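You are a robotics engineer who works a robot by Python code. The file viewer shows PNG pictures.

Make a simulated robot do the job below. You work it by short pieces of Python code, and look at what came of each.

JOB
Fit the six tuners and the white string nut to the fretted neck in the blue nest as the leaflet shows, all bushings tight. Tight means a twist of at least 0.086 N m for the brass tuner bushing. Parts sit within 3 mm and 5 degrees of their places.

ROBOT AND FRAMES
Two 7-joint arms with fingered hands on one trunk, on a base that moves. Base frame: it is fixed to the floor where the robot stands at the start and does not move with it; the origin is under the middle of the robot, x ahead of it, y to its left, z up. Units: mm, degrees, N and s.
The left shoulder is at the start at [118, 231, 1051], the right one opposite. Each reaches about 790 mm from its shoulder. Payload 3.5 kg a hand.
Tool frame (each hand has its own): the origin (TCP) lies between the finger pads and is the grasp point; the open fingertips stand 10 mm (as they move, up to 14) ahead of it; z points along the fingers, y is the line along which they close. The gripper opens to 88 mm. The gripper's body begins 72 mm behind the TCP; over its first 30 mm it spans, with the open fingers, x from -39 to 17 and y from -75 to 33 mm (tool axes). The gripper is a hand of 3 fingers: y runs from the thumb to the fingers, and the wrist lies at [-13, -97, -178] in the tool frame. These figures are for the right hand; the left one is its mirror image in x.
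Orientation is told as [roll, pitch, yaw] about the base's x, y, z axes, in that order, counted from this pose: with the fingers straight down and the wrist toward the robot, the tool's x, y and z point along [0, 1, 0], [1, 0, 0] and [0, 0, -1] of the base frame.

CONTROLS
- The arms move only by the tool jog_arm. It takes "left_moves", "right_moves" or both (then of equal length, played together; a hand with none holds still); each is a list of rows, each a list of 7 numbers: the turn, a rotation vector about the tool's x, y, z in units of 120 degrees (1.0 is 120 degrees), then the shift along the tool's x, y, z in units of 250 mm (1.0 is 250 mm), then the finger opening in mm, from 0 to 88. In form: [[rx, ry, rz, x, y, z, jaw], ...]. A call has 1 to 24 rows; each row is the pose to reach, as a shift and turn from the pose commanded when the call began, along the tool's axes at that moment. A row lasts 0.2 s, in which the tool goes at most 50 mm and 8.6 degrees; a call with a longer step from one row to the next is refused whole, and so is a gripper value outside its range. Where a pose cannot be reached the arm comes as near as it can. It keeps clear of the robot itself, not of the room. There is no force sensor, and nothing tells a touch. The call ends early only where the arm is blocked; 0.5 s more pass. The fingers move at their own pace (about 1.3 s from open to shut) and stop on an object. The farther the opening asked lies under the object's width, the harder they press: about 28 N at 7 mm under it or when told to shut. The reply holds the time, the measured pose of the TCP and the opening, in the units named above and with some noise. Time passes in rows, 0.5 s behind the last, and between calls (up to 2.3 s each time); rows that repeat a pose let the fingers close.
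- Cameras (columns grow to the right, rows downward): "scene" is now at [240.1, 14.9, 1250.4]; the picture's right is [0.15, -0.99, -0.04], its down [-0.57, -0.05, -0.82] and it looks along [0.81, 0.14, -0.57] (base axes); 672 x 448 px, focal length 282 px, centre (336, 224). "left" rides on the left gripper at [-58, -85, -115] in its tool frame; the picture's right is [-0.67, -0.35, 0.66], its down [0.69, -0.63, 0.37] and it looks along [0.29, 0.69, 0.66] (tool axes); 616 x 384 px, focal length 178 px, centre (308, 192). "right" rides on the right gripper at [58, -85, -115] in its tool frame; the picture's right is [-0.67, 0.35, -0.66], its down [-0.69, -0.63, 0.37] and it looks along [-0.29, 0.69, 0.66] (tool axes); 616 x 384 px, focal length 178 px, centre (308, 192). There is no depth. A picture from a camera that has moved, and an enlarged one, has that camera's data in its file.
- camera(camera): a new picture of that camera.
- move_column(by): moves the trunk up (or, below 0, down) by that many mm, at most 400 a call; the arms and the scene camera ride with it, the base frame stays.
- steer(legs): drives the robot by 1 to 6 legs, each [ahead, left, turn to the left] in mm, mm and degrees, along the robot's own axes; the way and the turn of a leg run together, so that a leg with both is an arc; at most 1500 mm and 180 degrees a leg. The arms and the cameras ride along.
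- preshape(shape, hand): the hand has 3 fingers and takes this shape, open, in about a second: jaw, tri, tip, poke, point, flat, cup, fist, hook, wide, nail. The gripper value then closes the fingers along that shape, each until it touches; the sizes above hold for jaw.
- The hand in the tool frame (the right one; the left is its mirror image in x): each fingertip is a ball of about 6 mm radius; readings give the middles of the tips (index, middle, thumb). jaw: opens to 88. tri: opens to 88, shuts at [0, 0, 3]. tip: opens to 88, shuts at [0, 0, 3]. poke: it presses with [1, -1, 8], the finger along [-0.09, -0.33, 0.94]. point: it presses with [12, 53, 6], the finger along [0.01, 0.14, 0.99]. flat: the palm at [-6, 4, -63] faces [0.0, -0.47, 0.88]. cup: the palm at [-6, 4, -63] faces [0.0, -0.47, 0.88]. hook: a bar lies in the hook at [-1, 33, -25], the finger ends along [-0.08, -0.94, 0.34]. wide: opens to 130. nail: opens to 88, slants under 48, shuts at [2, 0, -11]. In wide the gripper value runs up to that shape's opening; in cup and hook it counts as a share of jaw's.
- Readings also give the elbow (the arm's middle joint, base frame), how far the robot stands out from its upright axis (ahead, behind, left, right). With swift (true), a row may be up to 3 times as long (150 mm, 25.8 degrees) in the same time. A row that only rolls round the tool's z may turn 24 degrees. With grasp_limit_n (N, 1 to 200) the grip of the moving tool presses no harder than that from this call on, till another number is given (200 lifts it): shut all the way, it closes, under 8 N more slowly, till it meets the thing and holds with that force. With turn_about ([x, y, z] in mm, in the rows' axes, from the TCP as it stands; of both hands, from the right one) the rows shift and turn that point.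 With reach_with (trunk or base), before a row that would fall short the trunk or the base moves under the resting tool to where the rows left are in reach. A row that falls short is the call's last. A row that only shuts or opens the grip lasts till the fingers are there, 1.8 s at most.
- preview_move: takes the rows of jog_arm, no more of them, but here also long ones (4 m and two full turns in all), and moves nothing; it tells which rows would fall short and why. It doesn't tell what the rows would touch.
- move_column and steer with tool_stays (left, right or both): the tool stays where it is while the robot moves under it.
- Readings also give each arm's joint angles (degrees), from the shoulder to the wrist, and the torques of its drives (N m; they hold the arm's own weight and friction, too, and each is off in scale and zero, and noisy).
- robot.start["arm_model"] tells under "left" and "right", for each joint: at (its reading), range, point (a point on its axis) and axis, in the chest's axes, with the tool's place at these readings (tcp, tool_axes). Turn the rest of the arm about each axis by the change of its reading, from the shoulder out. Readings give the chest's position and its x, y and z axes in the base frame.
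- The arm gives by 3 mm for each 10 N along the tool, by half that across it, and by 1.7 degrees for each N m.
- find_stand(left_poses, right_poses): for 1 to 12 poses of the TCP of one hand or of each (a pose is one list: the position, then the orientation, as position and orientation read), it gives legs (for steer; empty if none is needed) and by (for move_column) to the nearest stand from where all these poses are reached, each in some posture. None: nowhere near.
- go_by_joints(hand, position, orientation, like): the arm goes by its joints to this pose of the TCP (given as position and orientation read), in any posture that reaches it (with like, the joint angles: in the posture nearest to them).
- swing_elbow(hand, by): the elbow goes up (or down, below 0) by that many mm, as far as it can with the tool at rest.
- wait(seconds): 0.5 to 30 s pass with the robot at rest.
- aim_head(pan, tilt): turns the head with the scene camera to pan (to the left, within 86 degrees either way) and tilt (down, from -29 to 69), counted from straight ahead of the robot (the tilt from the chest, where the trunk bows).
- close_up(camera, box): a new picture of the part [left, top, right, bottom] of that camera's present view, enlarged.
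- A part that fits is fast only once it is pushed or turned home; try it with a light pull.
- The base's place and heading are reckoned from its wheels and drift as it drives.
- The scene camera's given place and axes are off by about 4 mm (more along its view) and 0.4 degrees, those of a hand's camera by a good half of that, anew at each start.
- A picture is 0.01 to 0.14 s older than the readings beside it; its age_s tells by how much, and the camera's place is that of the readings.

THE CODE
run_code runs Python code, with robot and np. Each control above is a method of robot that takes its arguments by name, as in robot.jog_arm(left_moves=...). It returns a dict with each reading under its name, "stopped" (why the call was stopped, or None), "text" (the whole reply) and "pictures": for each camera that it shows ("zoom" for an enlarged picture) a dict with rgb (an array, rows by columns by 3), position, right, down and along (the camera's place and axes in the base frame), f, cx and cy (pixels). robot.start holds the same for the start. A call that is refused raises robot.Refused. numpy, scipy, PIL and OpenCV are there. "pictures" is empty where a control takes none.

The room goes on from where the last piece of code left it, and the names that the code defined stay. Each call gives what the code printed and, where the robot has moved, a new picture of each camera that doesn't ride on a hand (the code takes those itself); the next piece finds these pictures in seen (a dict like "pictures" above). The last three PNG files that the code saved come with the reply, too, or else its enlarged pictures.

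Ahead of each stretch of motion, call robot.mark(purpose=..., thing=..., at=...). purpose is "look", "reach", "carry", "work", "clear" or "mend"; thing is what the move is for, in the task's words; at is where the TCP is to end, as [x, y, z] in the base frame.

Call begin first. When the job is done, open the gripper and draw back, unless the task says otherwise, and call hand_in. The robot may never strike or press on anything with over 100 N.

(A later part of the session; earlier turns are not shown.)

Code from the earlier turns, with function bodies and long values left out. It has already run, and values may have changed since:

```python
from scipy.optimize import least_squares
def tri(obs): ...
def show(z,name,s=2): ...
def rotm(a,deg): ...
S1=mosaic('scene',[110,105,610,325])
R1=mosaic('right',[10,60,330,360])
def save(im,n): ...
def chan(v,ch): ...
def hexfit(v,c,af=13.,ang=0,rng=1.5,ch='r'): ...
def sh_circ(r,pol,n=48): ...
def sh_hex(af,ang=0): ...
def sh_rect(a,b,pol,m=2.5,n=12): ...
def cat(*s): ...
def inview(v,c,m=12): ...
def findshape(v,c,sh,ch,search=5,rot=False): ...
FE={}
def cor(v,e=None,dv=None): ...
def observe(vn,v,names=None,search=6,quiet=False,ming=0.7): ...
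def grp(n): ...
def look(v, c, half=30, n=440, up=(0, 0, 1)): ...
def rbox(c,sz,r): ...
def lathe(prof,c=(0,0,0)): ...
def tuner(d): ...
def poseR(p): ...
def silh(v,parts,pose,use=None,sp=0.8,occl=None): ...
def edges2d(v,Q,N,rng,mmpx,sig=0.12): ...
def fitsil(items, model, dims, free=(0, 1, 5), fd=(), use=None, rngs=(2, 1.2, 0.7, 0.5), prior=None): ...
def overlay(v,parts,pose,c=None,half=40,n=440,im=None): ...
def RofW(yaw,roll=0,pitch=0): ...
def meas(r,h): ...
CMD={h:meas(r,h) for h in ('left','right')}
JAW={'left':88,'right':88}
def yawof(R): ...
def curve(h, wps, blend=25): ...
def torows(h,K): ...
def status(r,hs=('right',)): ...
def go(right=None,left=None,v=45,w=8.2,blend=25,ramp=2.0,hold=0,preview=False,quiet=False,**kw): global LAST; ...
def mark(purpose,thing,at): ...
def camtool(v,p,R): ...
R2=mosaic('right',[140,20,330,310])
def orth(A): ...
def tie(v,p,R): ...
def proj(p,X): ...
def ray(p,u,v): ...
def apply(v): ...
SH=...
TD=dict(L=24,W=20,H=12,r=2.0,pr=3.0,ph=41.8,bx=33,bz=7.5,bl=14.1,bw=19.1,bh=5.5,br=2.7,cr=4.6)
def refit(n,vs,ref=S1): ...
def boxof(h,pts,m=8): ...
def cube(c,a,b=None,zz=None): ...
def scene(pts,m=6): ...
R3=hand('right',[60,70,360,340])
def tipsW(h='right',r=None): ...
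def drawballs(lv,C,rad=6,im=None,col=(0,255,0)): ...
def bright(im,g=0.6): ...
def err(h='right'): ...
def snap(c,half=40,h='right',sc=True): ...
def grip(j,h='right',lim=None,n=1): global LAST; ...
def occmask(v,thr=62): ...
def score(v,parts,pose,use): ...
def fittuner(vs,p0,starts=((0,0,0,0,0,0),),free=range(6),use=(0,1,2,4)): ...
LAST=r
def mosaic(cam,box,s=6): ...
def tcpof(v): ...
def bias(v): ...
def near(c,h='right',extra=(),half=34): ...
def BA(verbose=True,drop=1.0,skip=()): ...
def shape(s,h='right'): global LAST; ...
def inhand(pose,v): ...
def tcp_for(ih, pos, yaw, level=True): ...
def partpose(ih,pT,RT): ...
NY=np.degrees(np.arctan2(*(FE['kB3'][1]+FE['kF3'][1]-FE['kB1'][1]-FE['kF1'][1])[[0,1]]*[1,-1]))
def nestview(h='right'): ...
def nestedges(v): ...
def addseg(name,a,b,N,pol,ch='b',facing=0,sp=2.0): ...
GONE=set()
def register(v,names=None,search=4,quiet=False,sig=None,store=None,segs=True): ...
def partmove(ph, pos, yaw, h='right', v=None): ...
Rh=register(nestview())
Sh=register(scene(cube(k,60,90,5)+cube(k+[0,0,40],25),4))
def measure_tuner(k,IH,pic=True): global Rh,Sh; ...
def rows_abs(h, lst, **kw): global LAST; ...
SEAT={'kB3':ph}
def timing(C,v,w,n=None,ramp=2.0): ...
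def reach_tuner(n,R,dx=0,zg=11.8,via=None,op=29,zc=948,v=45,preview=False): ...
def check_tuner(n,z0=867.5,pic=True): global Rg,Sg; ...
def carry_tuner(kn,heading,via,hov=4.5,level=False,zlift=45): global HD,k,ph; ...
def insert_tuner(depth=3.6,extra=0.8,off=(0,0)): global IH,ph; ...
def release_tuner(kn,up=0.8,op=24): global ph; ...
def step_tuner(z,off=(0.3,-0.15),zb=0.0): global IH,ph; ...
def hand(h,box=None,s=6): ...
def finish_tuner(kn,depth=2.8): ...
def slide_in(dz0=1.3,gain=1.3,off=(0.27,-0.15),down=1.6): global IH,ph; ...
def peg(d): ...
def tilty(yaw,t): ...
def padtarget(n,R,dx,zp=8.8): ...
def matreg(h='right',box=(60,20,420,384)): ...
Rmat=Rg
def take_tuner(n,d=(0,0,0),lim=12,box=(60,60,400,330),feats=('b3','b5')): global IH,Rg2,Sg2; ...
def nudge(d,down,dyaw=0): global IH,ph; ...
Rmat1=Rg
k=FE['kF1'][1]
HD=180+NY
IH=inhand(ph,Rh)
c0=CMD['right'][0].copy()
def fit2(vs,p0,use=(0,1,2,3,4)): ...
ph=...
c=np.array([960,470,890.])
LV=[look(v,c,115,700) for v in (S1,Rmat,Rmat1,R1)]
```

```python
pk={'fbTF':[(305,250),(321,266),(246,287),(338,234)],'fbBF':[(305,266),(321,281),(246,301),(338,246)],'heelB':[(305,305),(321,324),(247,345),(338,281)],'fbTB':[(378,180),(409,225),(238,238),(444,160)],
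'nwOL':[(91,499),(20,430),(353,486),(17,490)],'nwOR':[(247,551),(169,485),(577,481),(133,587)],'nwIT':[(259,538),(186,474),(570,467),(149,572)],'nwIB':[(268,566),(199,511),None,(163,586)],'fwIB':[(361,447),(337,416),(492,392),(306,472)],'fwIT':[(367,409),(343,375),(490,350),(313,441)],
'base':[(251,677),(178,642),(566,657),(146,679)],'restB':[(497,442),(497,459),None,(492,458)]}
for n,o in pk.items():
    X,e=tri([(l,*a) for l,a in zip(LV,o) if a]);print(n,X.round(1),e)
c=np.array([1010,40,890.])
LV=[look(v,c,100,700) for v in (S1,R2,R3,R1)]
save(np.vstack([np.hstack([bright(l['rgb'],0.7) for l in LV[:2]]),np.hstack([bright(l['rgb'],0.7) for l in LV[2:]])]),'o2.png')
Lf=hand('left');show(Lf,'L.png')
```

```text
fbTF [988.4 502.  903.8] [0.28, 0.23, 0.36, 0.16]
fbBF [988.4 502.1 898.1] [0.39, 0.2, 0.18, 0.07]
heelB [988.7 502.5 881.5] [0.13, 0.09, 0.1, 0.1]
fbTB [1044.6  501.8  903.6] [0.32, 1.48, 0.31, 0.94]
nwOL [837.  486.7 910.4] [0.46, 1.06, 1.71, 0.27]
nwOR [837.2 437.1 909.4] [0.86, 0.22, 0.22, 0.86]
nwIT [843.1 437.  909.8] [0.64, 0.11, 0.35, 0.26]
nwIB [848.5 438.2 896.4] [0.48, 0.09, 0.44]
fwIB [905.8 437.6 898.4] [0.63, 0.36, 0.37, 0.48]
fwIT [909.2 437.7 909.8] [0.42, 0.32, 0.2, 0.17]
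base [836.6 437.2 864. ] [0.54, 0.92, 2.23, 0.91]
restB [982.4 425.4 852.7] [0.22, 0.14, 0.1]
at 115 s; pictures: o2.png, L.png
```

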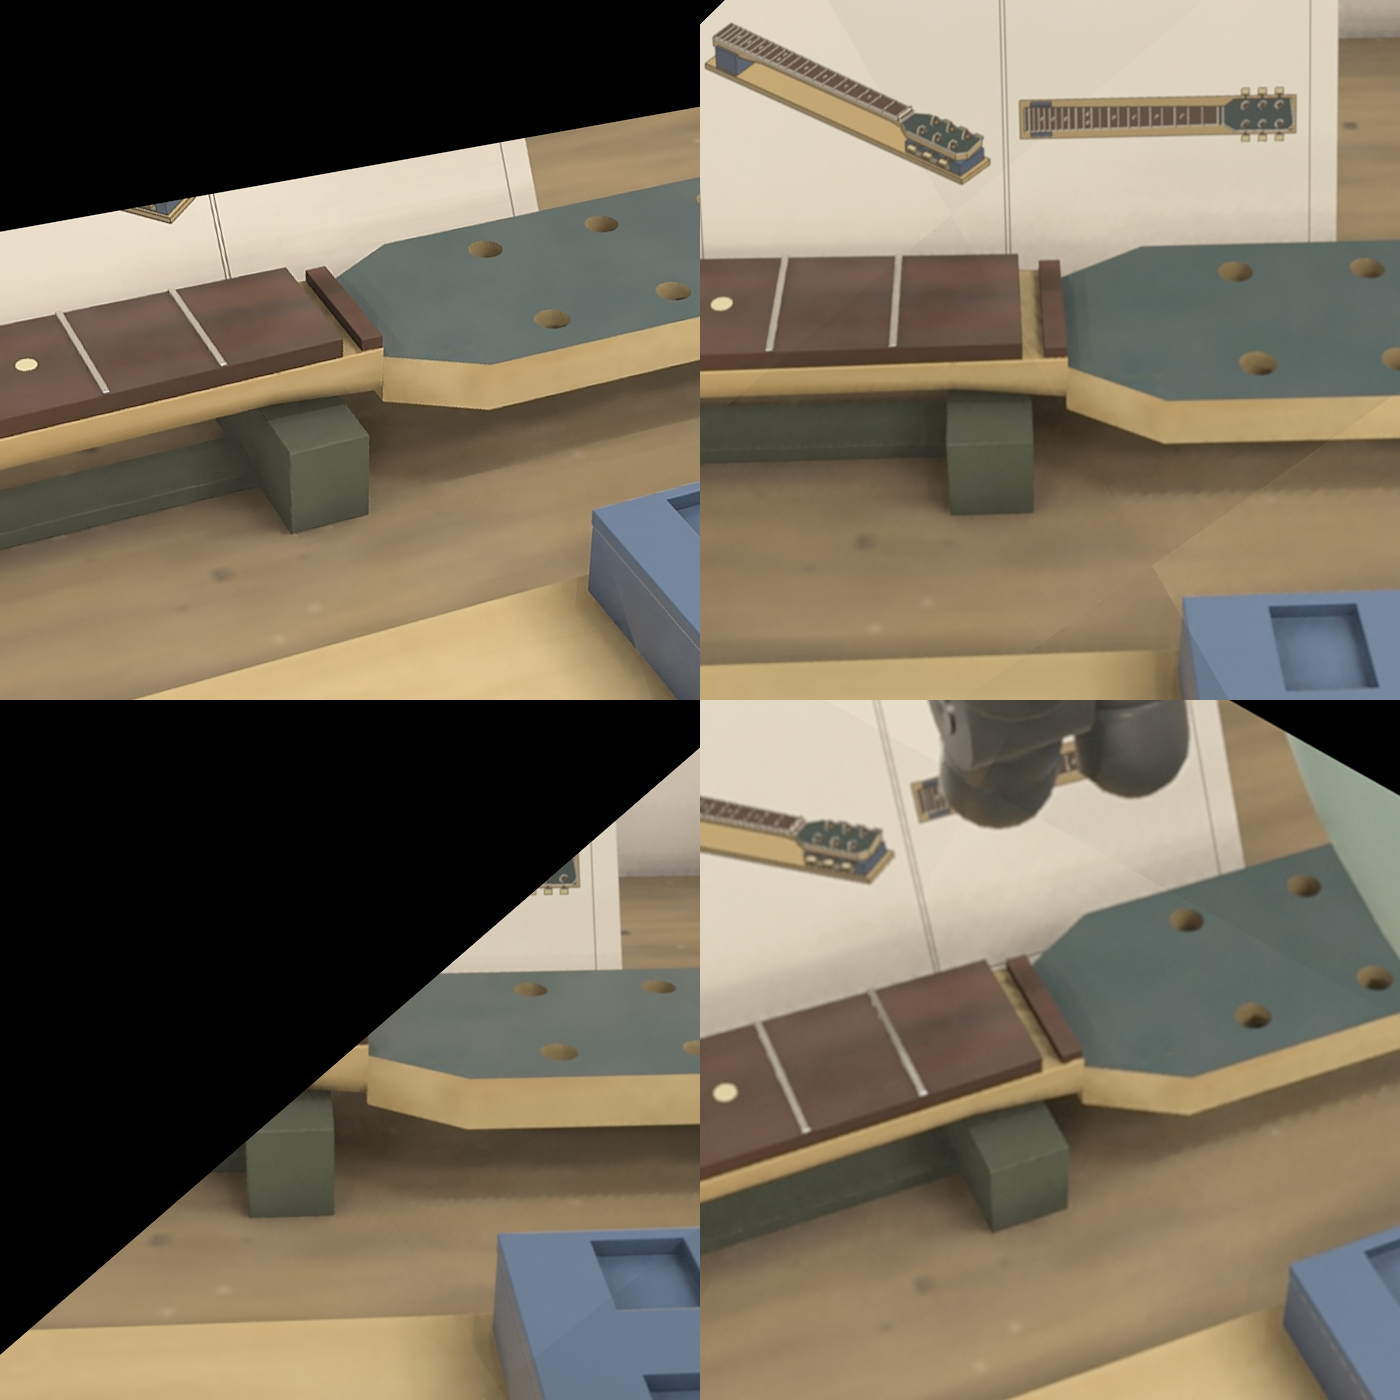

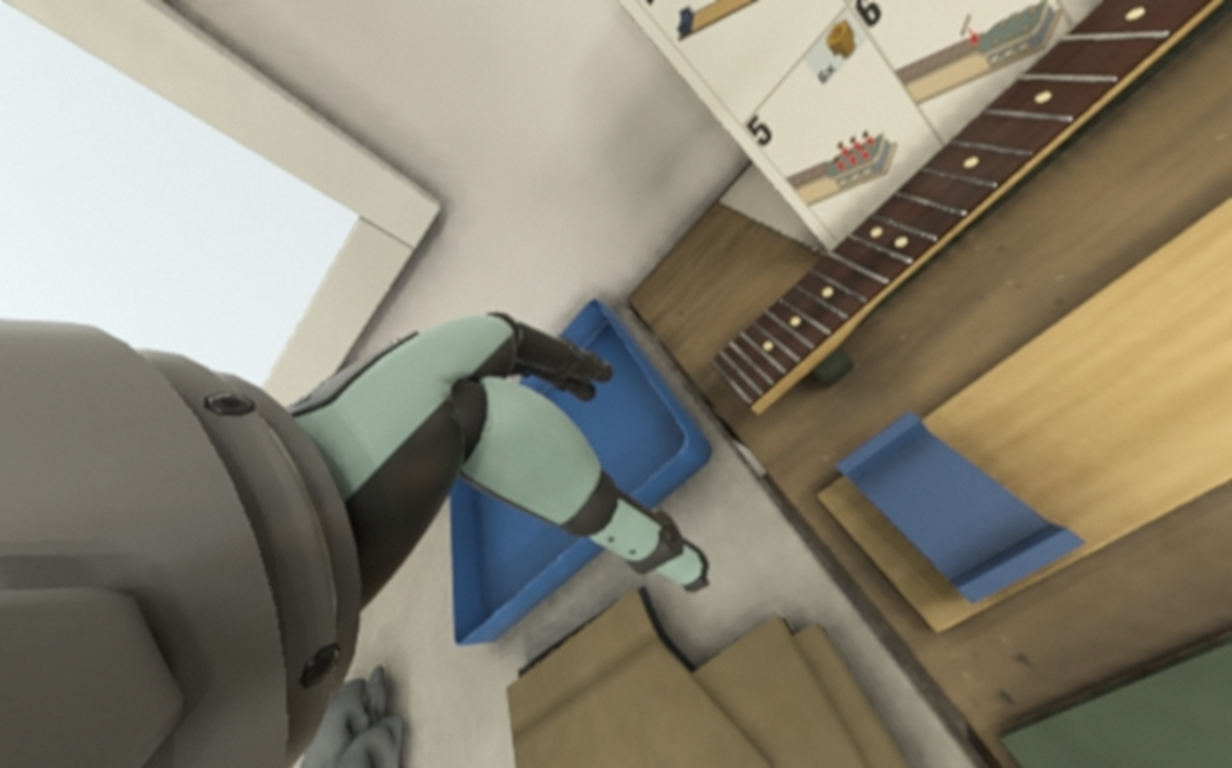

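```python
pk={'fbEndTF':[(342,342),(322,346),None,(341,359)],'fbEndTB':[(286,268),(317,254),None,(287,259)],'fbEndBF':[(342,357),(322,358),None,(341,370)],
'ledgeFL':[(362,338),(343,348),None,(362,357)],'ledgeFR':[(382,336),(367,348),None,(383,351)],'ledgeBL':[(306,271),(339,261),None,(306,259)],
'hsTF':[(492,364),(466,401),(470,379),(493,375)],'hsBF':[(490,409),(464,443),(469,429),(491,414)],'hsTB':[(385,244),(440,247),None,(387,213)],'leaf':[(173,221),(262,184),None,(172,183)],'leaf2':[None,(597,133),(580,187),None],
'restBL':[(293,533),(252,514),(250,516),(294,531)],'restBR':[(368,514),(333,513),(334,516),(367,507)]}
for n,o in pk.items():
    X,e=tri([(l,*a) for l,a in zip(LV,o) if a]);print(n,X.round(1),e)
def pvw(**wps):
    return go(**wps,v=45,blend=20,ramp=0.5,preview=True)
c0=CMD['right'][0].copy()
for v_,t in ((100,0),(100,10),(-40,0)):
    R=RofW(0)@rotm([1,0,0],t)
    print(v_,t,R[:,2].round(2),pvw(right=[(c0+[0,0,55],None,None),([1010,v_,960],R,70),([1017,v_,896],R,70),([1017,v_,960],R,50),([877,v_,960],R,50),([877,v_,912],R,50)]))
for v_ in (380,400,470):
    R=RofW(0);print(v_,pvw(left=[([1010,v_,960],R,70),([1017,v_,896],R,70),([1017,v_,960],R,50),([877,v_,960],R,50),([877,v_,912],R,50)]))
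```

```text
fbEndTF [996.8  48.1 902.4] [0.13, 0.15, 0.15]
fbEndTB [1037.6   48.4  904.4] [0.22, 0.18, 0.36]
fbEndBF [997.1  48.1 897.6] [0.32, 0.2, 0.15]
ledgeFL [994.9  42.7 903.1] [0.31, 0.26, 0.13]
ledgeFR [996.1  36.  901.7] [0.21, 0.1, 0.15]
ledgeBL [1038.5   42.   901.2] [0.05, 0.19, 0.21]
hsTF [980.6   9.6 895.2] [0.14, 0.46, 0.31, 0.74]
hsBF [979.8   9.7 880.4] [0.21, 0.27, 0.19, 0.37]
hsTB [1052.7   10.3  895.8] [0.09, 0.43, 0.51]
leaf [1090.6   65.3  896.1] [0.12, 0.28, 0.16]
leaf2 [1099.2  -44.6  907.2] [0.15, 0.15]
restBL [982.4  69.1 852.8] [0.29, 0.08, 0.18, 0.35]
restBR [983.3  45.8 851.6] [0.15, 0.2, 0.18, 0.27]
100 0 [ 0.  0. -1.] (22, 'every row is in reach')
100 10 [-0.17  0.   -0.98] (22, 'every row is in reach')
-40 0 [ 0.  0. -1.] (22, 'every row is in reach')
380 (14, 'every row is in reach')
400 (14, 'every row is in reach')
470 (13, 'every row is in reach')
at 115 s; pictures: scene
```

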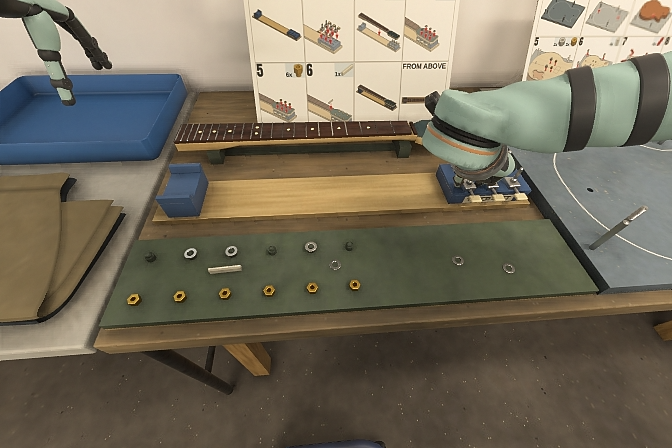

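```python
def ucen(v): return 1016.45+(459.94-v)*0.00204
c0=CMD['right'][0].copy();VR,VL=100.,398.
mark('reach','fretted neck',[ucen(VR),VR,900.5])
B0=np.array([-1.0,0.3,2.0])
r=go(right=[(c0+[0,0,55],None,None),(np.array([ucen(VR)-3,VR,945])-B0,0.1,70)],left=[(np.array([ucen(VL)-3,VL,945])-[-0.8,-0.9,2.7],0.1,76)],v=45,blend=20,ramp=0.5)
shape('jaw')
Rn=register(hand('right',[100,0,440,330]),store=None);Ln=register(hand('left',[230,0,616,330]))
print('R',np.round(bias(Rn),2).tolist(),'L',np.round(bias(Ln),2).tolist())
Sn=register(mosaic('scene',[140,20,560,220]))
show(Sn,'S.png',0.55)
pL,RL=tcpof(Ln)
LV=[look(v,pL+[0,0,10],70,700) for v in (Ln,Sn)]
save(np.hstack([drawballs(dict(l,rgb=bright(l['rgb'],0.5)),np.array(LAST['left_fingertips'])@RL.T+pL,5.4) for l in LV]),'o2.png')
```

```text
right t 118.7 p [1013.32  101.46  944.2 ] yaw 0.2 err [-1.87  1.76  1.2 ] [ 0.2  -0.1   0.05] open 72.4 
left t 118.7 p [1012.84  396.65  945.4 ] yaw 0.2 err [-1.53 -2.25  3.1 ] [-0.    0.1   0.15] open 76.4 
right t 119.6 p [1013.53  101.4   944.1 ] yaw 0.0 err [-1.65  1.7   1.1 ] [ 0.3   0.   -0.05] open 79.5 
reg right 7 0 / 0 dv [-0.06 -0.75  0.05 -0.05 -0.07  0.01] med 0.021 0.000 sd [0.19 0.1  0.12]
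reg left 6 0 / 0 dv [-0.04  0.22  0.07  0.    0.   -0.01] med 0.004 0.000 sd [0.21 0.13 0.14]
R [[-1.49, 0.05, 1.56], [0.25, -0.07, -0.04]] L [[-0.72, -1.87, 2.45], [0.0, 0.1, 0.14]]
reg scene 15 84 / 113 dv [ 0.01 -0.08  0.07  0.01 -0.    0.01] med 0.015 0.083 sd [0.1  0.16 0.12]
at 134 s; pictures: scene, S.png, o2.png
```

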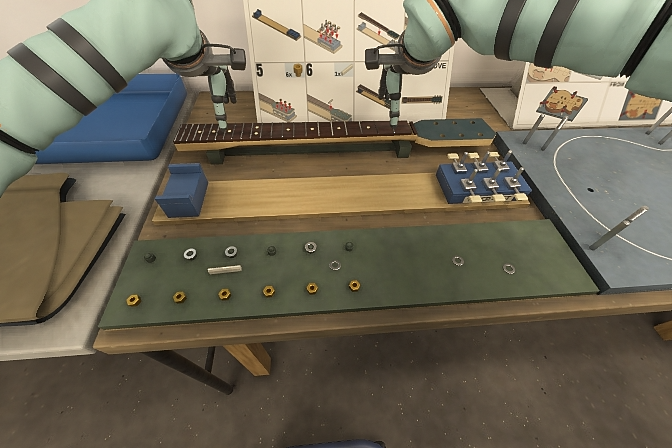

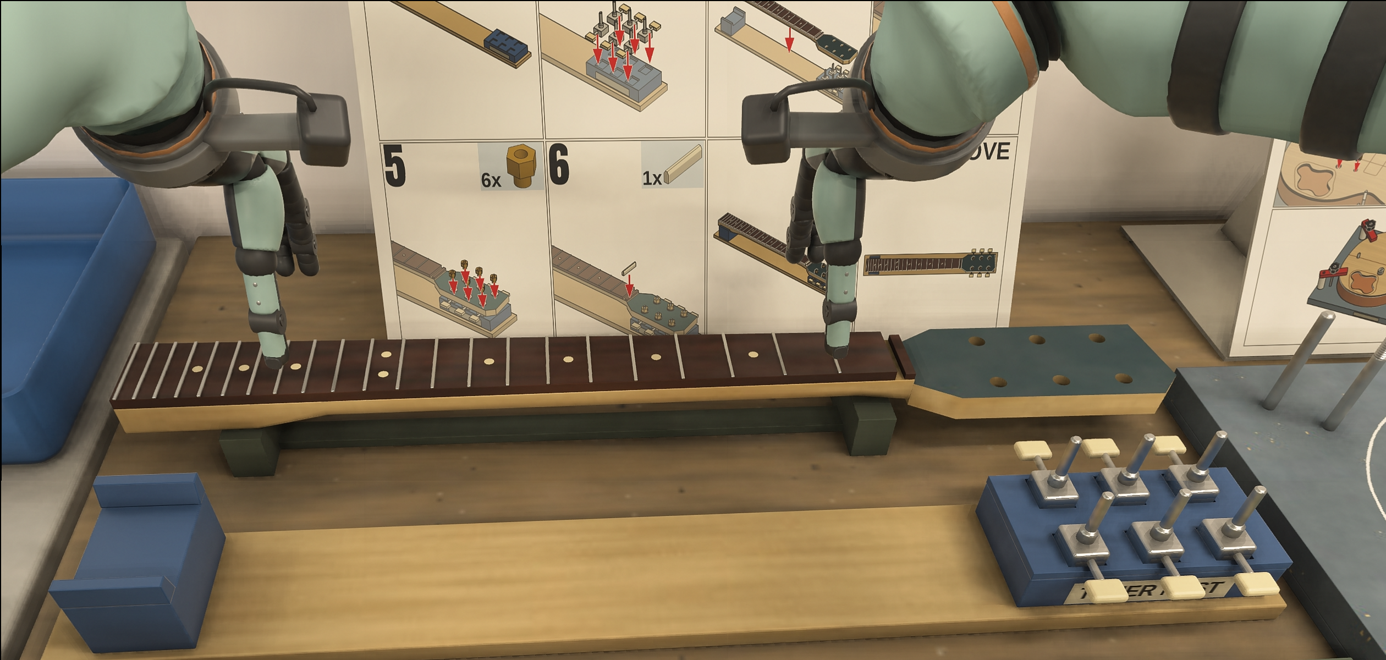

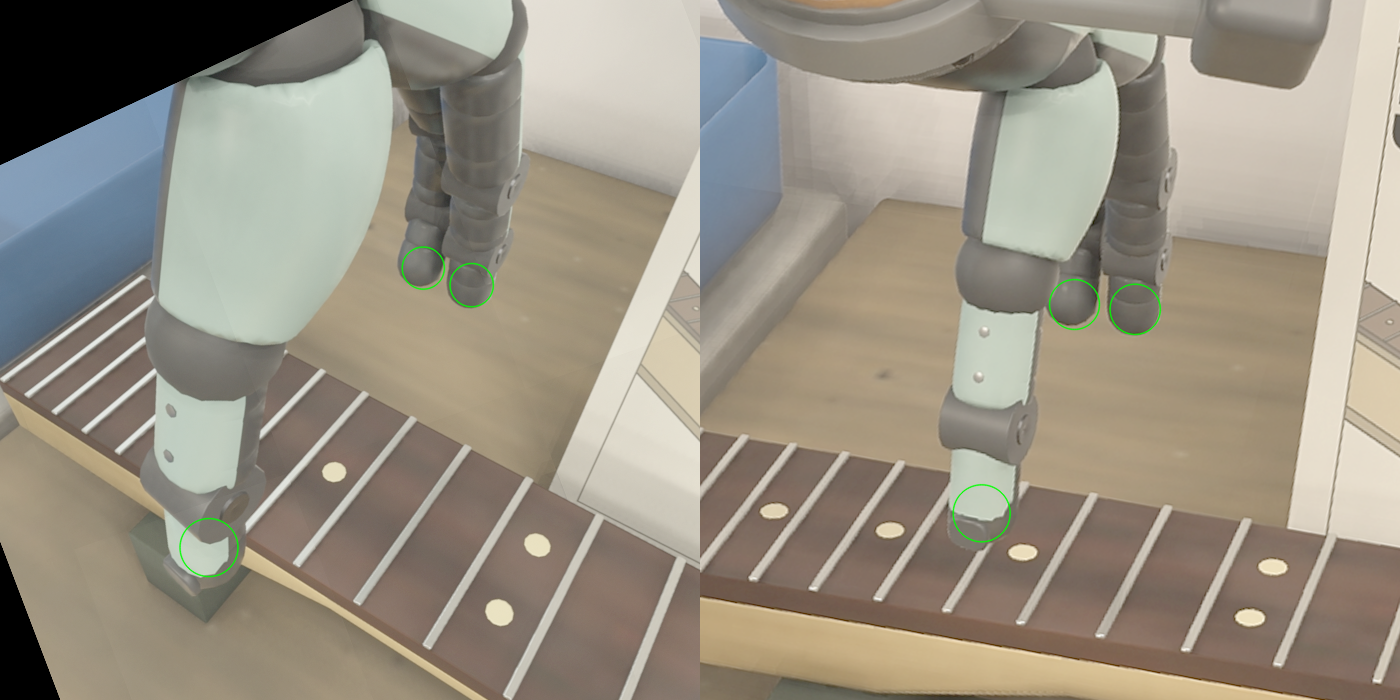

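```python
NF={n:FE[n][1].copy() for n in FE if n[0] in 'dh'};NO=np.mean([NF[n] for n in NF if n[0]=='h'],0)
BR,_=bias(Rn);BL,_=bias(Ln)
tR=np.array([ucen(VR),VR,900.5]);tL=np.array([ucen(VL),VL,900.5])
JAW['right']=64
r=go(right=[(tR-BR+[0,0,22],RofW(0.1,-0.25),64),(tR-BR,None,64)],left=[(tL-BL+[0,0,22],0.0,70),(tL-BL,None,70)],v=10,ramp=0.5)
Rn=register(hand('right',[100,20,400,300]));Ln=register(hand('left',[230,20,560,300]))
for v,t in ((Rn,tR),(Ln,tL)): print((tcpof(v)[0]-t).round(2),np.round(bias(v),2).tolist())
LV=[look(v,tcpof(v)[0],60,700) for v in (Ln,Rn)]
save(np.hstack([bright(l['rgb'],0.6) for l in LV]),'o2.png')
```

```text
right t 137.4 p [1018.75   99.14  899.6 ] yaw -0.1 err [ 0.08 -0.81  0.66] [-0.15 -0.1  -0.15] open 62.3 
left t 137.4 p [1017.17  398.49  900.6 ] yaw 0.2 err [-0.12 -1.38  2.55] [-0.    0.1   0.25] open 67.8 
reg right 4 0 / 0 dv [-0.24  0.15  0.47  0.15  0.01  0.12] med 0.016 0.000 sd [0.16 0.09 0.13]
reg left 5 0 / 0 dv [-1.11  0.4   0.92  0.01  0.01 -0.01] med 0.001 0.000 sd [0.15 0.14 0.13]
[ 0.91  0.22 -0.12] [[-0.58, 0.27, 1.44], [0.0, -0.09, -0.03]]
[-0.78  0.4   0.05] [[-1.5, -1.47, 2.5], [0.01, 0.11, 0.24]]
at 137 s; pictures: scene, o2.png
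```

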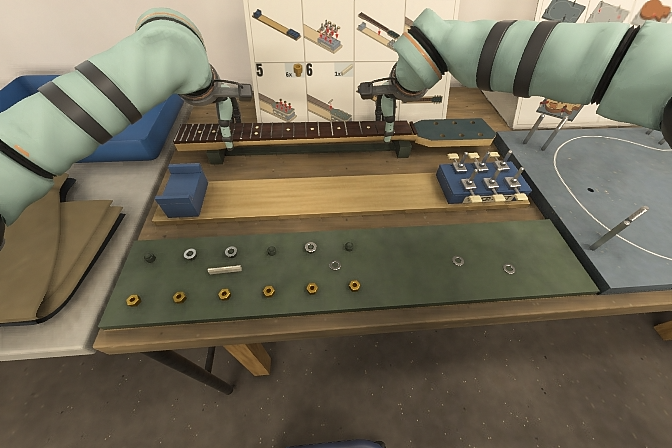

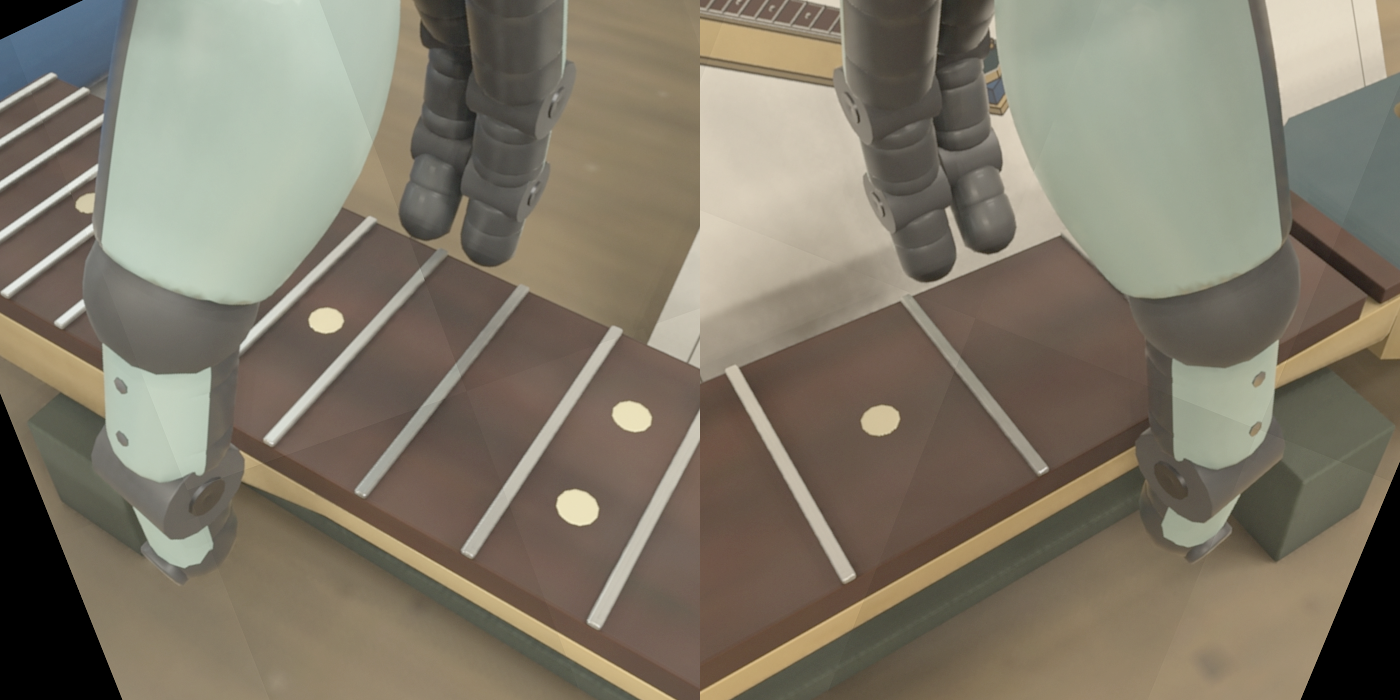

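```python
def fitneck(vs,pose,search=4,quiet=False,roll_sig=2.0):
    pose=np.array(pose,float);p0=pose.copy()
    for srch in (search,1.0):
        ob=[]
        for v in vs:
            for n,c in NF.items():
                X=pose[:3]+poseR(pose)@(c-NO);kk=FE[n][0]
                if not inview(v,X,6): continue
                try: cc,q=findshape(v,X,*SH[kk],search=srch)
                except Exception: continue
                if q['good']>0.72 and abs(q['grow'])<0.4 and q['w']>8: ob.append((v,n,proj(v,cc),((X-v['position'])@v['along'])/v['f']))
        def res(x,det=False):
            e=np.concatenate([(proj(v,x[:3]+poseR(x)@(NF[n]-NO))-m)*w for v,n,m,w in ob])
            if det:return e
            return np.r_[e/0.1,(x[:3]-p0[:3])/5,(x[3:]-p0[3:])/[1,roll_sig,1]]
        s=least_squares(res,pose,loss='soft_l1');pose=s.x
    if not quiet: print('neck',pose.round(2),'n',{v['cam']:sum(o[0] is v for o in ob) for v in vs},'rms %.3f'%np.sqrt((res(pose,True)**2).mean()),'sd',np.sqrt(np.diag(np.linalg.inv(s.jac.T@s.jac))).round(2))
    return pose
GONE|=set(NF)
r=robot.jog_arm(right_moves=[[0,0,0,0,0,0,0]],left_moves=[[0,0,0,0,0,0,0]],grasp_limit_n=16);LAST=r;JAW.update(right=0,left=0);status(r,('right','left'));print(r['right_fingertips'],r['left_fingertips'])
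Sn=register(mosaic('scene',[120,95,560,310]))
NP=fitneck([Sn],np.r_[NO,0,0,0])
Rn2=hand('right',[100,20,400,300]);Ln2=hand('left',[230,20,560,300])
LV=[look(v,tcpof(v)[0],60,700) for v in (Ln2,Rn2)]
save(np.hstack([bright(l['rgb'],0.6) for l in LV]),'o2.png')
```

```text
right t 139.1 p [1016.27  100.91  898.1 ] yaw -0.1 err [-2.4   0.96 -0.84] [-0.05 -0.1  -0.15] open 38.2 
left t 139.1 p [1017.12  399.3   898.9 ] yaw 0.2 err [-0.17 -0.58  0.85] [-0.    0.1   0.25] open 45.9 
[[5.0, 25.2, 2.7], [-9.0, 25.3, 2.8], [-0.6, -25.6, 3.0]] [[-4.5, 30.6, 3.0], [9.5, 30.8, 2.7], [-0.3, -30.0, 3.6]]
reg scene 11 86 / 110 dv [ 0.01 -0.02  0.24  0.01  0.02  0.01] med 0.016 0.068 sd [0.13 0.1  0.09]
neck [1017.44  -56.94  894.78   -0.02   -0.29   -0.01] n {'scene': 14} rms 0.016 sd [0.1  0.04 0.07 0.02 0.11 0.03]
at 139 s; pictures: scene, o2.png
```

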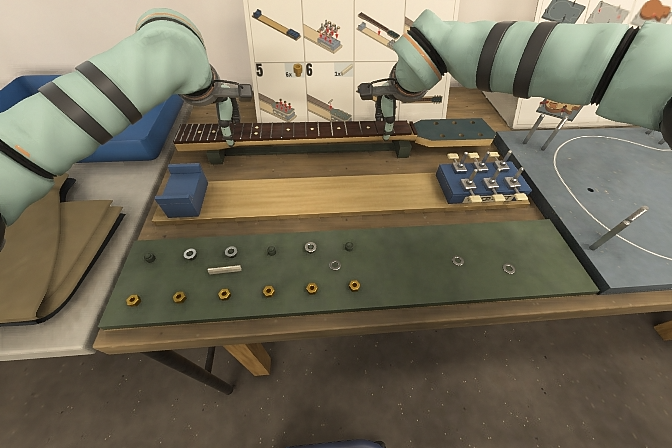

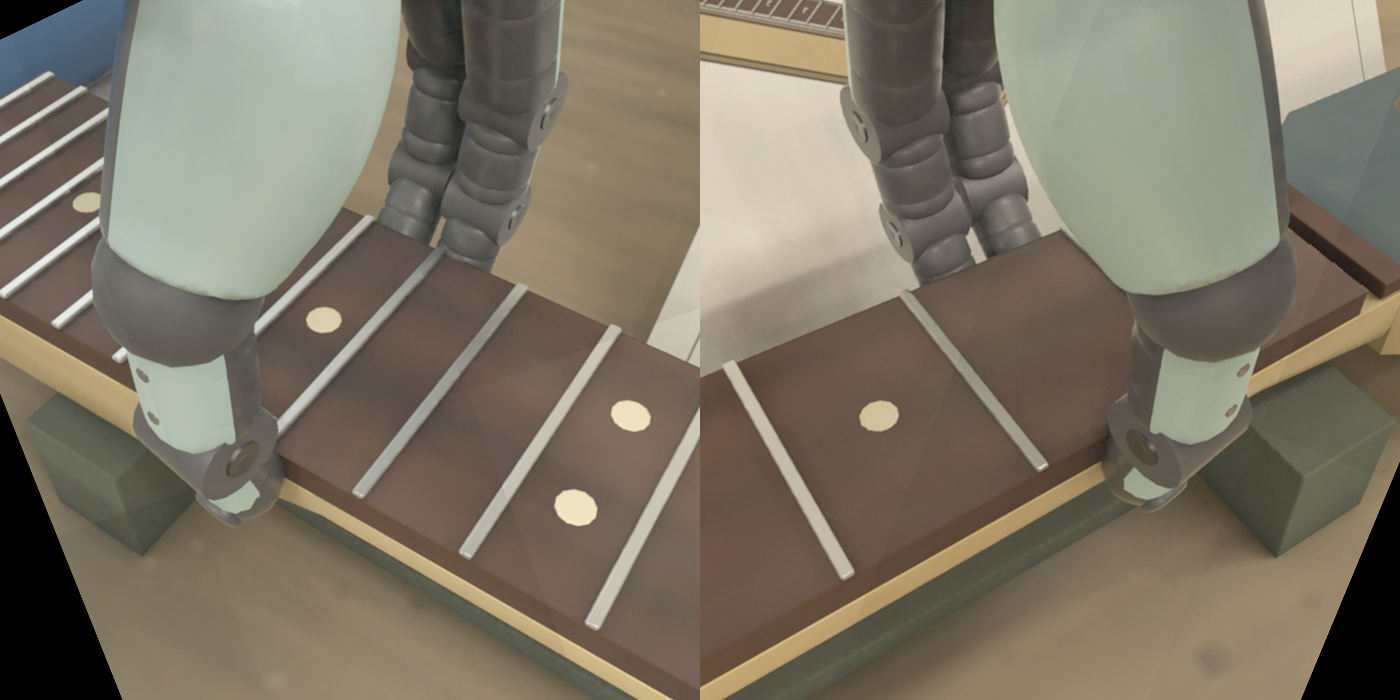

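```python
for kn in SEAT:
    k=FE[kn][1];p0=np.r_[k+[0.2,-0.1,-4.4],0,0,NY+(0 if kn[1]=='B' else 180)]
    ps,_,e=fitsil([(p0,[Sn])],tuner,TD,free=(0,1,5),use=(1,2,3,4),rngs=(1.2,0.8,0.6,0.5));SEAT[kn]=ps[0];print(kn,(ps[0]-np.r_[k,0,0,p0[5]]).round(2),e)
PC=np.mean([SEAT[n][:3] for n in SEAT],0);print(PC)
NT=np.array([PC[0],PC[1],PC[2]+12+14.0,0,0,NY-0.115])
def neckmove(cur,tg):
    dR=poseR(tg)@poseR(cur).T
    return {h:(tg[:3]+dR@(CMD[h][0]-cur[:3]),dR@CMD[h][1]) for h in ('right','left')}
m=neckmove(NP,NT)
mark('carry','fretted neck',m['right'][0])
r=go(right=[(CMD['right'][0]+[0,0,20],None,None)],left=[(CMD['left'][0]+[0,0,20],None,None)],v=8,ramp=0.5)
Sn=register(mosaic('scene',[120,85,560,310]))
NP2=fitneck([Sn],NP+[0,0,19,0,0,0]);print((NP2-NP).round(2));NP=NP2
```

```text
kB3 [ 0.04 -0.2  -4.4   0.    0.    0.13] 0.081
kB2 [-0.36 -0.18 -4.4   0.    0.    0.  ] 0.068
kF3 [ 0.5   0.39 -4.4   0.    0.   -0.32] 0.075
kF2 [ 0.39 -0.37 -4.4   0.    0.   -0.3 ] 0.059
kB1 [-0.35 -0.19 -4.4   0.    0.   -0.12] 0.072
kF1 [ 0.36 -0.38 -4.4   0.    0.   -0.26] 0.062
[877.71084045 -57.62776276 885.75609053]
right t 140.8 p [1015.83  100.01  920.  ] yaw -0.1 err [-2.84  0.06  1.06] [-0.05 -0.1  -0.15] open 37.7 
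left t 140.8 p [1016.27  398.93  919.6 ] yaw 0.2 err [-1.02 -0.94  1.55] [-0.    0.1   0.25] open 45.7 
reg scene 11 85 / 111 dv [ 0.1  -0.06  0.24  0.01  0.03  0.01] med 0.016 0.080 sd [0.13 0.1  0.09]
neck [1015.35  -56.93  915.58   -0.16   -0.38   -0.35] n {'scene': 14} rms 0.018 sd [0.1  0.04 0.07 0.02 0.11 0.03]
[-2.08  0.01 20.8  -0.14 -0.08 -0.34]
at 141 s; pictures: scene, 1450_zoom.png, 1451_zoom.png, 1452_zoom.png
```

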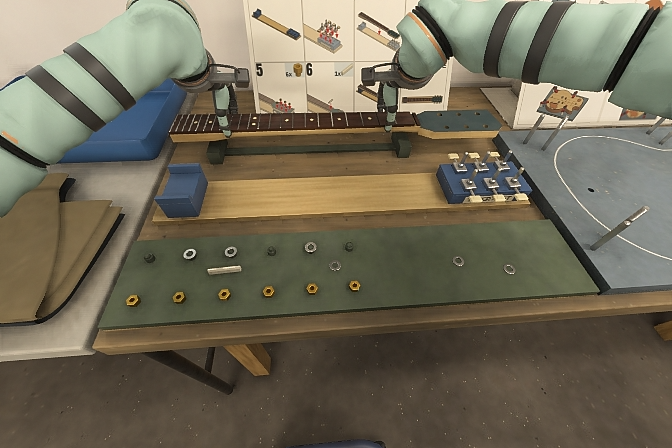

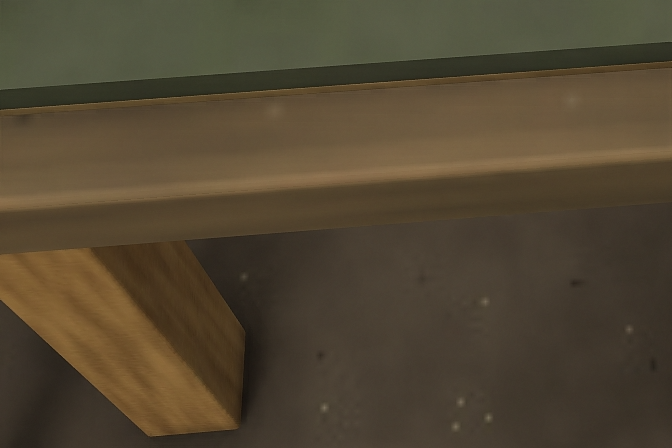

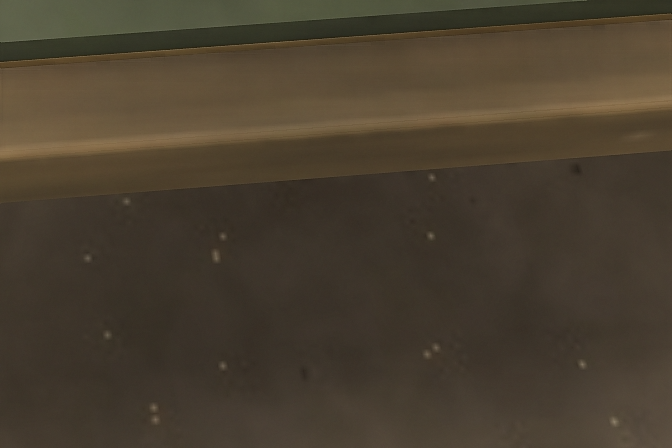

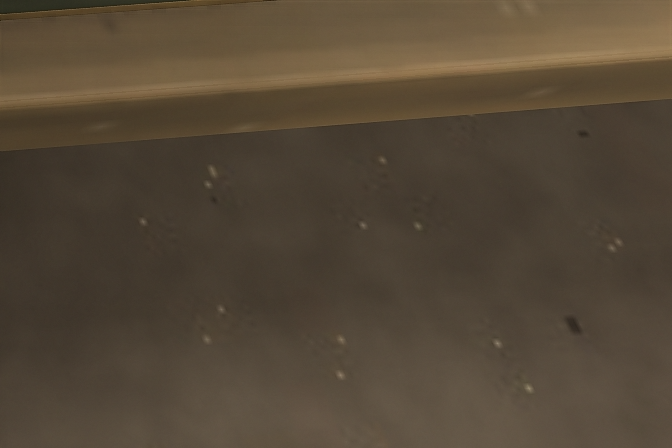

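```python
def neckgo(cur,tgs,**kw):
    ms=[neckmove(cur,np.array(t,float)) for t in tgs]
    return go(right=[(*m['right'],None) for m in ms],left=[(*m['left'],None) for m in ms],**kw)
hov=NT+[0,0,35,0,0,0]
r=neckgo(NP,[np.r_[NP[0]-8,NP[1],958,NT[3:]],hov+[0,0,11,0,0,0],hov],v=22,blend=18,ramp=0.5)
def neckviews():
    Sn=register(mosaic('scene',[120,110,560,310]));return Sn
Sn=neckviews()
NP=fitneck([Sn],hov);print('vs target',(NP-NT).round(2))
Rn2=hand('right',[100,20,440,384]);show(Rn2,'R.png',0.5)
save(look(Sn,NT[:3]+[0,20,10],110,900)['rgb'],'o1.png')
```

```text
right t 143.3 p [877.8   99.82 951.3 ] yaw 0.5 err [-2.18  0.56  0.77] [-0.11  0.12  0.06] open 37.6 
left t 143.3 p [873.27 397.08 950.9 ] yaw 0.1 err [-3.28 -2.09  0.4 ] [-0.16  0.12 -0.24] open 45.7 
reg scene 11 51 / 73 dv [-0.02 -0.04  0.09  0.01 -0.01  0.01] med 0.018 0.077 sd [0.15 0.1  0.1 ]
neck [879.23 -57.44 946.41  -0.07   0.02   0.38] n {'scene': 14} rms 0.015 sd [0.08 0.04 0.06 0.02 0.11 0.02]
vs target [ 1.52  0.19 34.65 -0.07  0.02  0.34]
at 143 s; pictures: scene, R.png, o1.png
```

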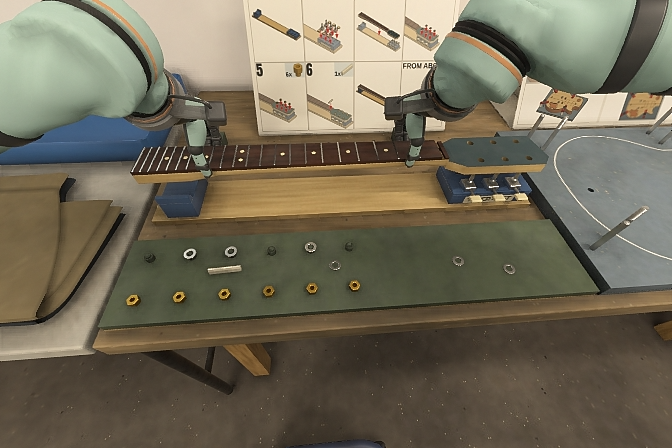

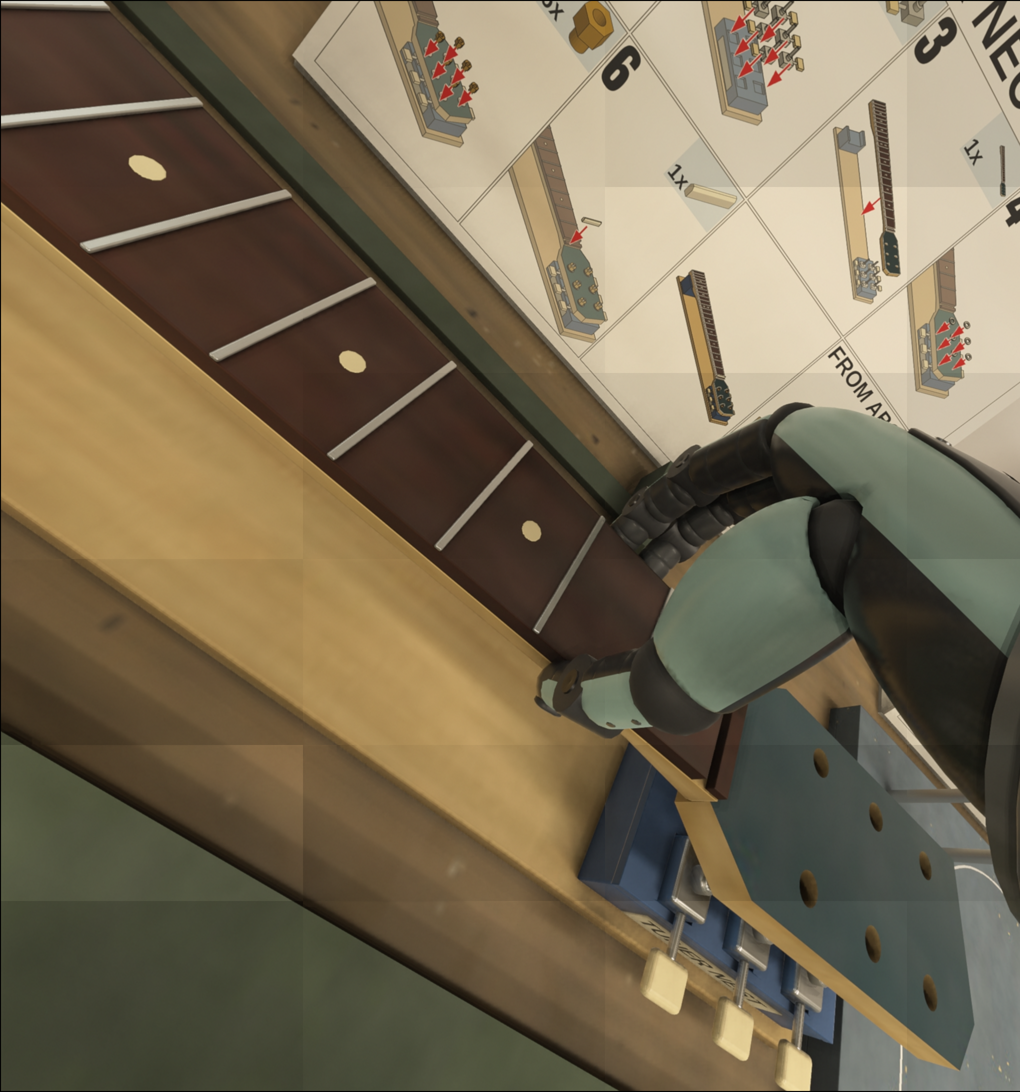

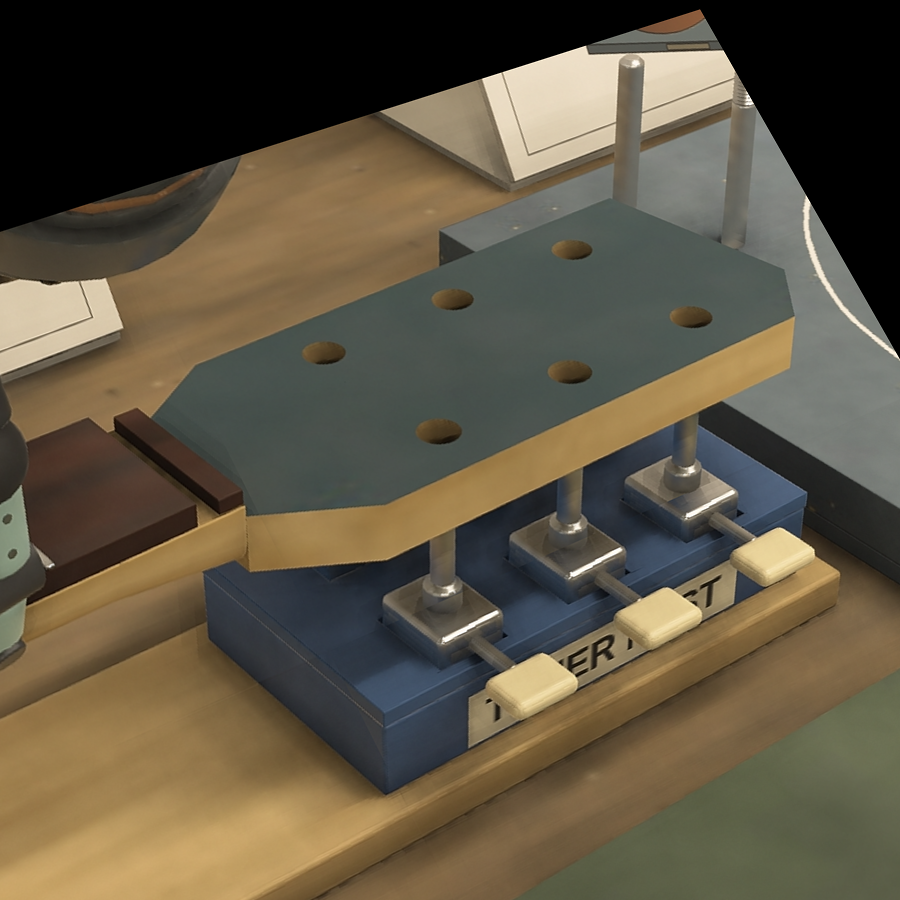

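```python
up=lambda z:NT+[0,0,z,0,0,0]
r=neckgo(NP,[up(31.8)],v=2,ramp=0.5)
Sn=neckviews();NP=fitneck([Sn],up(31.8));print('vs target',(NP-NT).round(2),'heel',((NP[:3]+poseR(NP)@[0,517,0])-(NT[:3]+poseR(NT)@[0,517,0])).round(2))
def neckshow(): save(look(Sn,NT[:3]+[0,20,5],110,800)['rgb'],'o1.png')
neckshow()
```

```text
right t 144.0 p [876.13  98.99 949.5 ] yaw 0.0 err [-3.26 -0.07  1.62] [-0.18  0.25 -0.1 ] open 37.6 
left t 144.0 p [874.25 397.27 950.1 ] yaw 0.1 err [-3.5  -1.72  1.88] [-0.23  0.14  0.1 ] open 45.4 
reg scene 11 45 / 64 dv [-0.06 -0.12  0.02  0.01 -0.01  0.01] med 0.016 0.098 sd [0.16 0.1  0.1 ]
neck [876.21 -57.52 943.64   0.05  -0.02  -0.11] n {'scene': 14} rms 0.019 sd [0.08 0.04 0.06 0.02 0.11 0.02]
vs target [-1.5   0.11 31.89  0.05 -0.02 -0.15] heel [-0.14  0.11 32.3 ]
at 144 s; pictures: scene, o1.png
```

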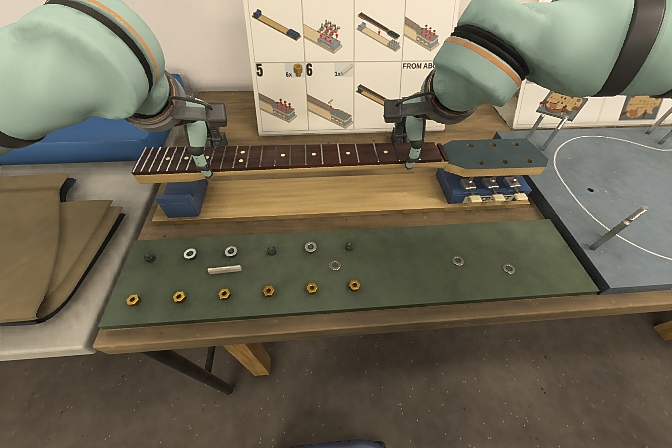

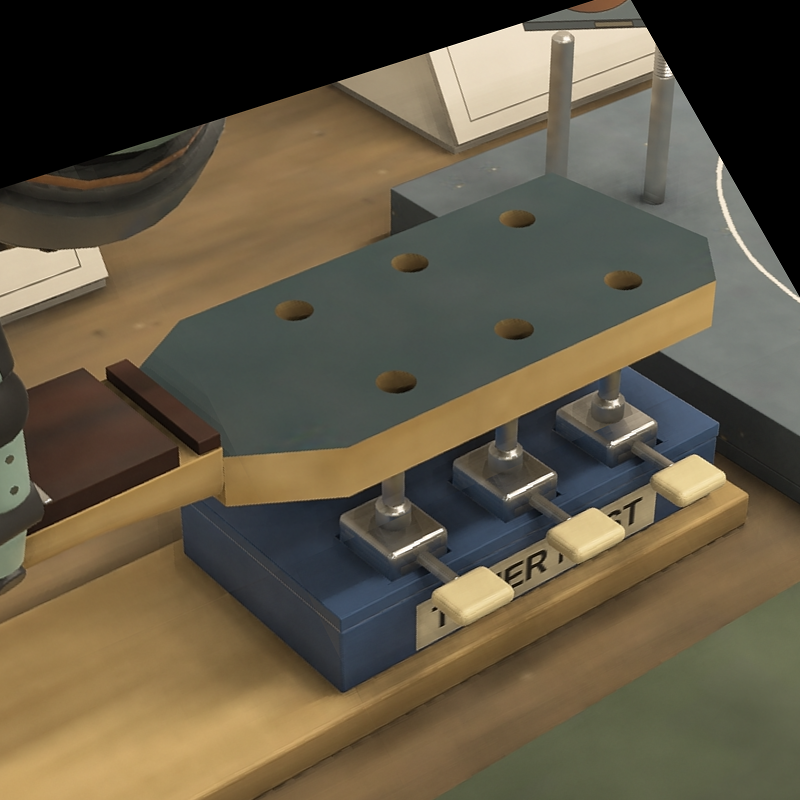

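```python
def neckstep(z,g=0.6,zs=None,v=3):
    global NP,Sn
    t=NP+g*(NT-NP);t1=t.copy();t1[2]=NP[2]-0.3;t2=t.copy();t2[2]=NT[2]+z
    neckgo(NP,[t1,t2],v=v,ramp=0.5,blend=0.3)
    Sn=neckviews();NP=fitneck([Sn],t2);print('vs target',(NP-NT).round(2),'heel',((NP[:3]+poseR(NP)@[0,517,0])-(NT[:3]+poseR(NT)@[0,517,0])).round(2));neckshow()
neckstep(26,g=0.6)
```

```text
right t 145.1 p [877.53  99.67 944.2 ] yaw 0.1 err [-2.52  0.67  2.28] [-0.16  0.33 -0.09] open 37.6 
left t 145.1 p [876.52 396.58 943.7 ] yaw 0.1 err [-1.41 -2.34  1.58] [-0.21  0.13  0.01] open 45.4 
reg scene 12 46 / 66 dv [-0.18 -0.11  0.05  0.01 -0.02  0.01] med 0.017 0.095 sd [0.15 0.09 0.1 ]
neck [876.95 -57.31 938.85  -0.1   -0.03  -0.08] n {'scene': 14} rms 0.018 sd [0.08 0.04 0.06 0.02 0.11 0.02]
vs target [-0.76  0.32 27.1  -0.1  -0.03 -0.13] heel [ 0.39  0.32 26.21]
at 145 s; pictures: scene, o1.png
```

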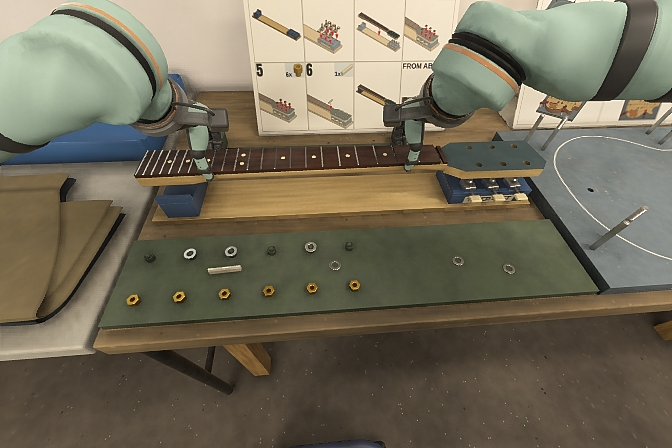

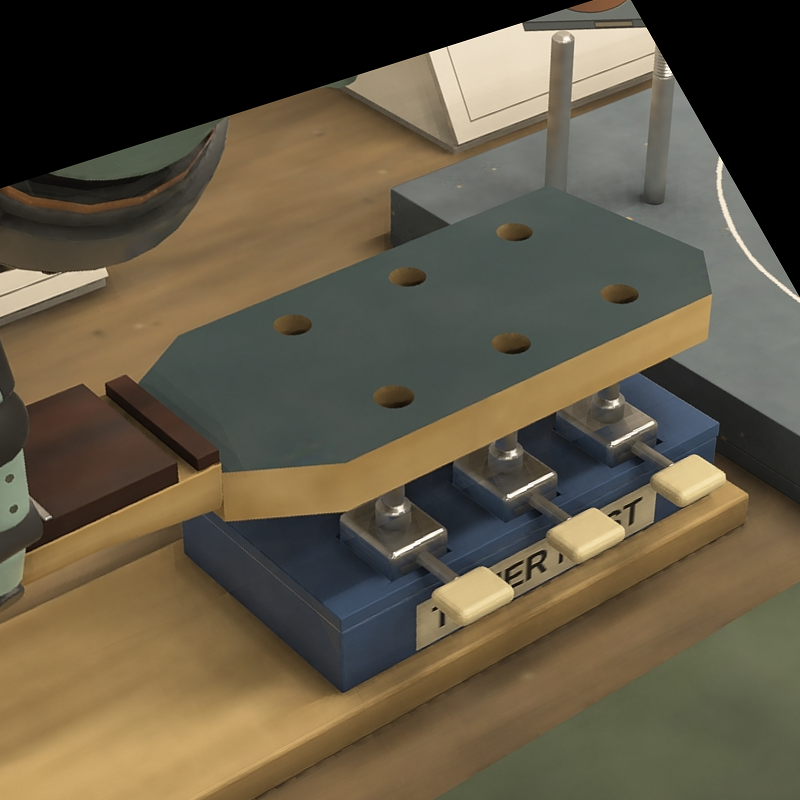

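```python
neckstep(7.5,g=0.7,v=5)
```

```text
right t 146.3 p [877.1   99.79 924.4 ] yaw 0.1 err [-3.24  1.01  1.89] [-0.23  0.31 -0.18] open 37.3 
left t 146.3 p [876.09 397.72 923.7 ] yaw 0.1 err [-1.65 -0.97  0.63] [-0.27  0.11 -0.08] open 45.4 
reg scene 11 29 / 53 dv [-0.13 -0.04  0.04  0.01 -0.02  0.  ] med 0.017 0.142 sd [0.18 0.11 0.11]
neck [877.69 -57.71 918.8   -0.02   0.09  -0.01] n {'scene': 14} rms 0.016 sd [0.08 0.04 0.07 0.02 0.12 0.02]
vs target [-0.02 -0.08  7.05 -0.02  0.09 -0.05] heel [ 0.45 -0.08  6.86]
at 146 s; pictures: scene, o1.png
```

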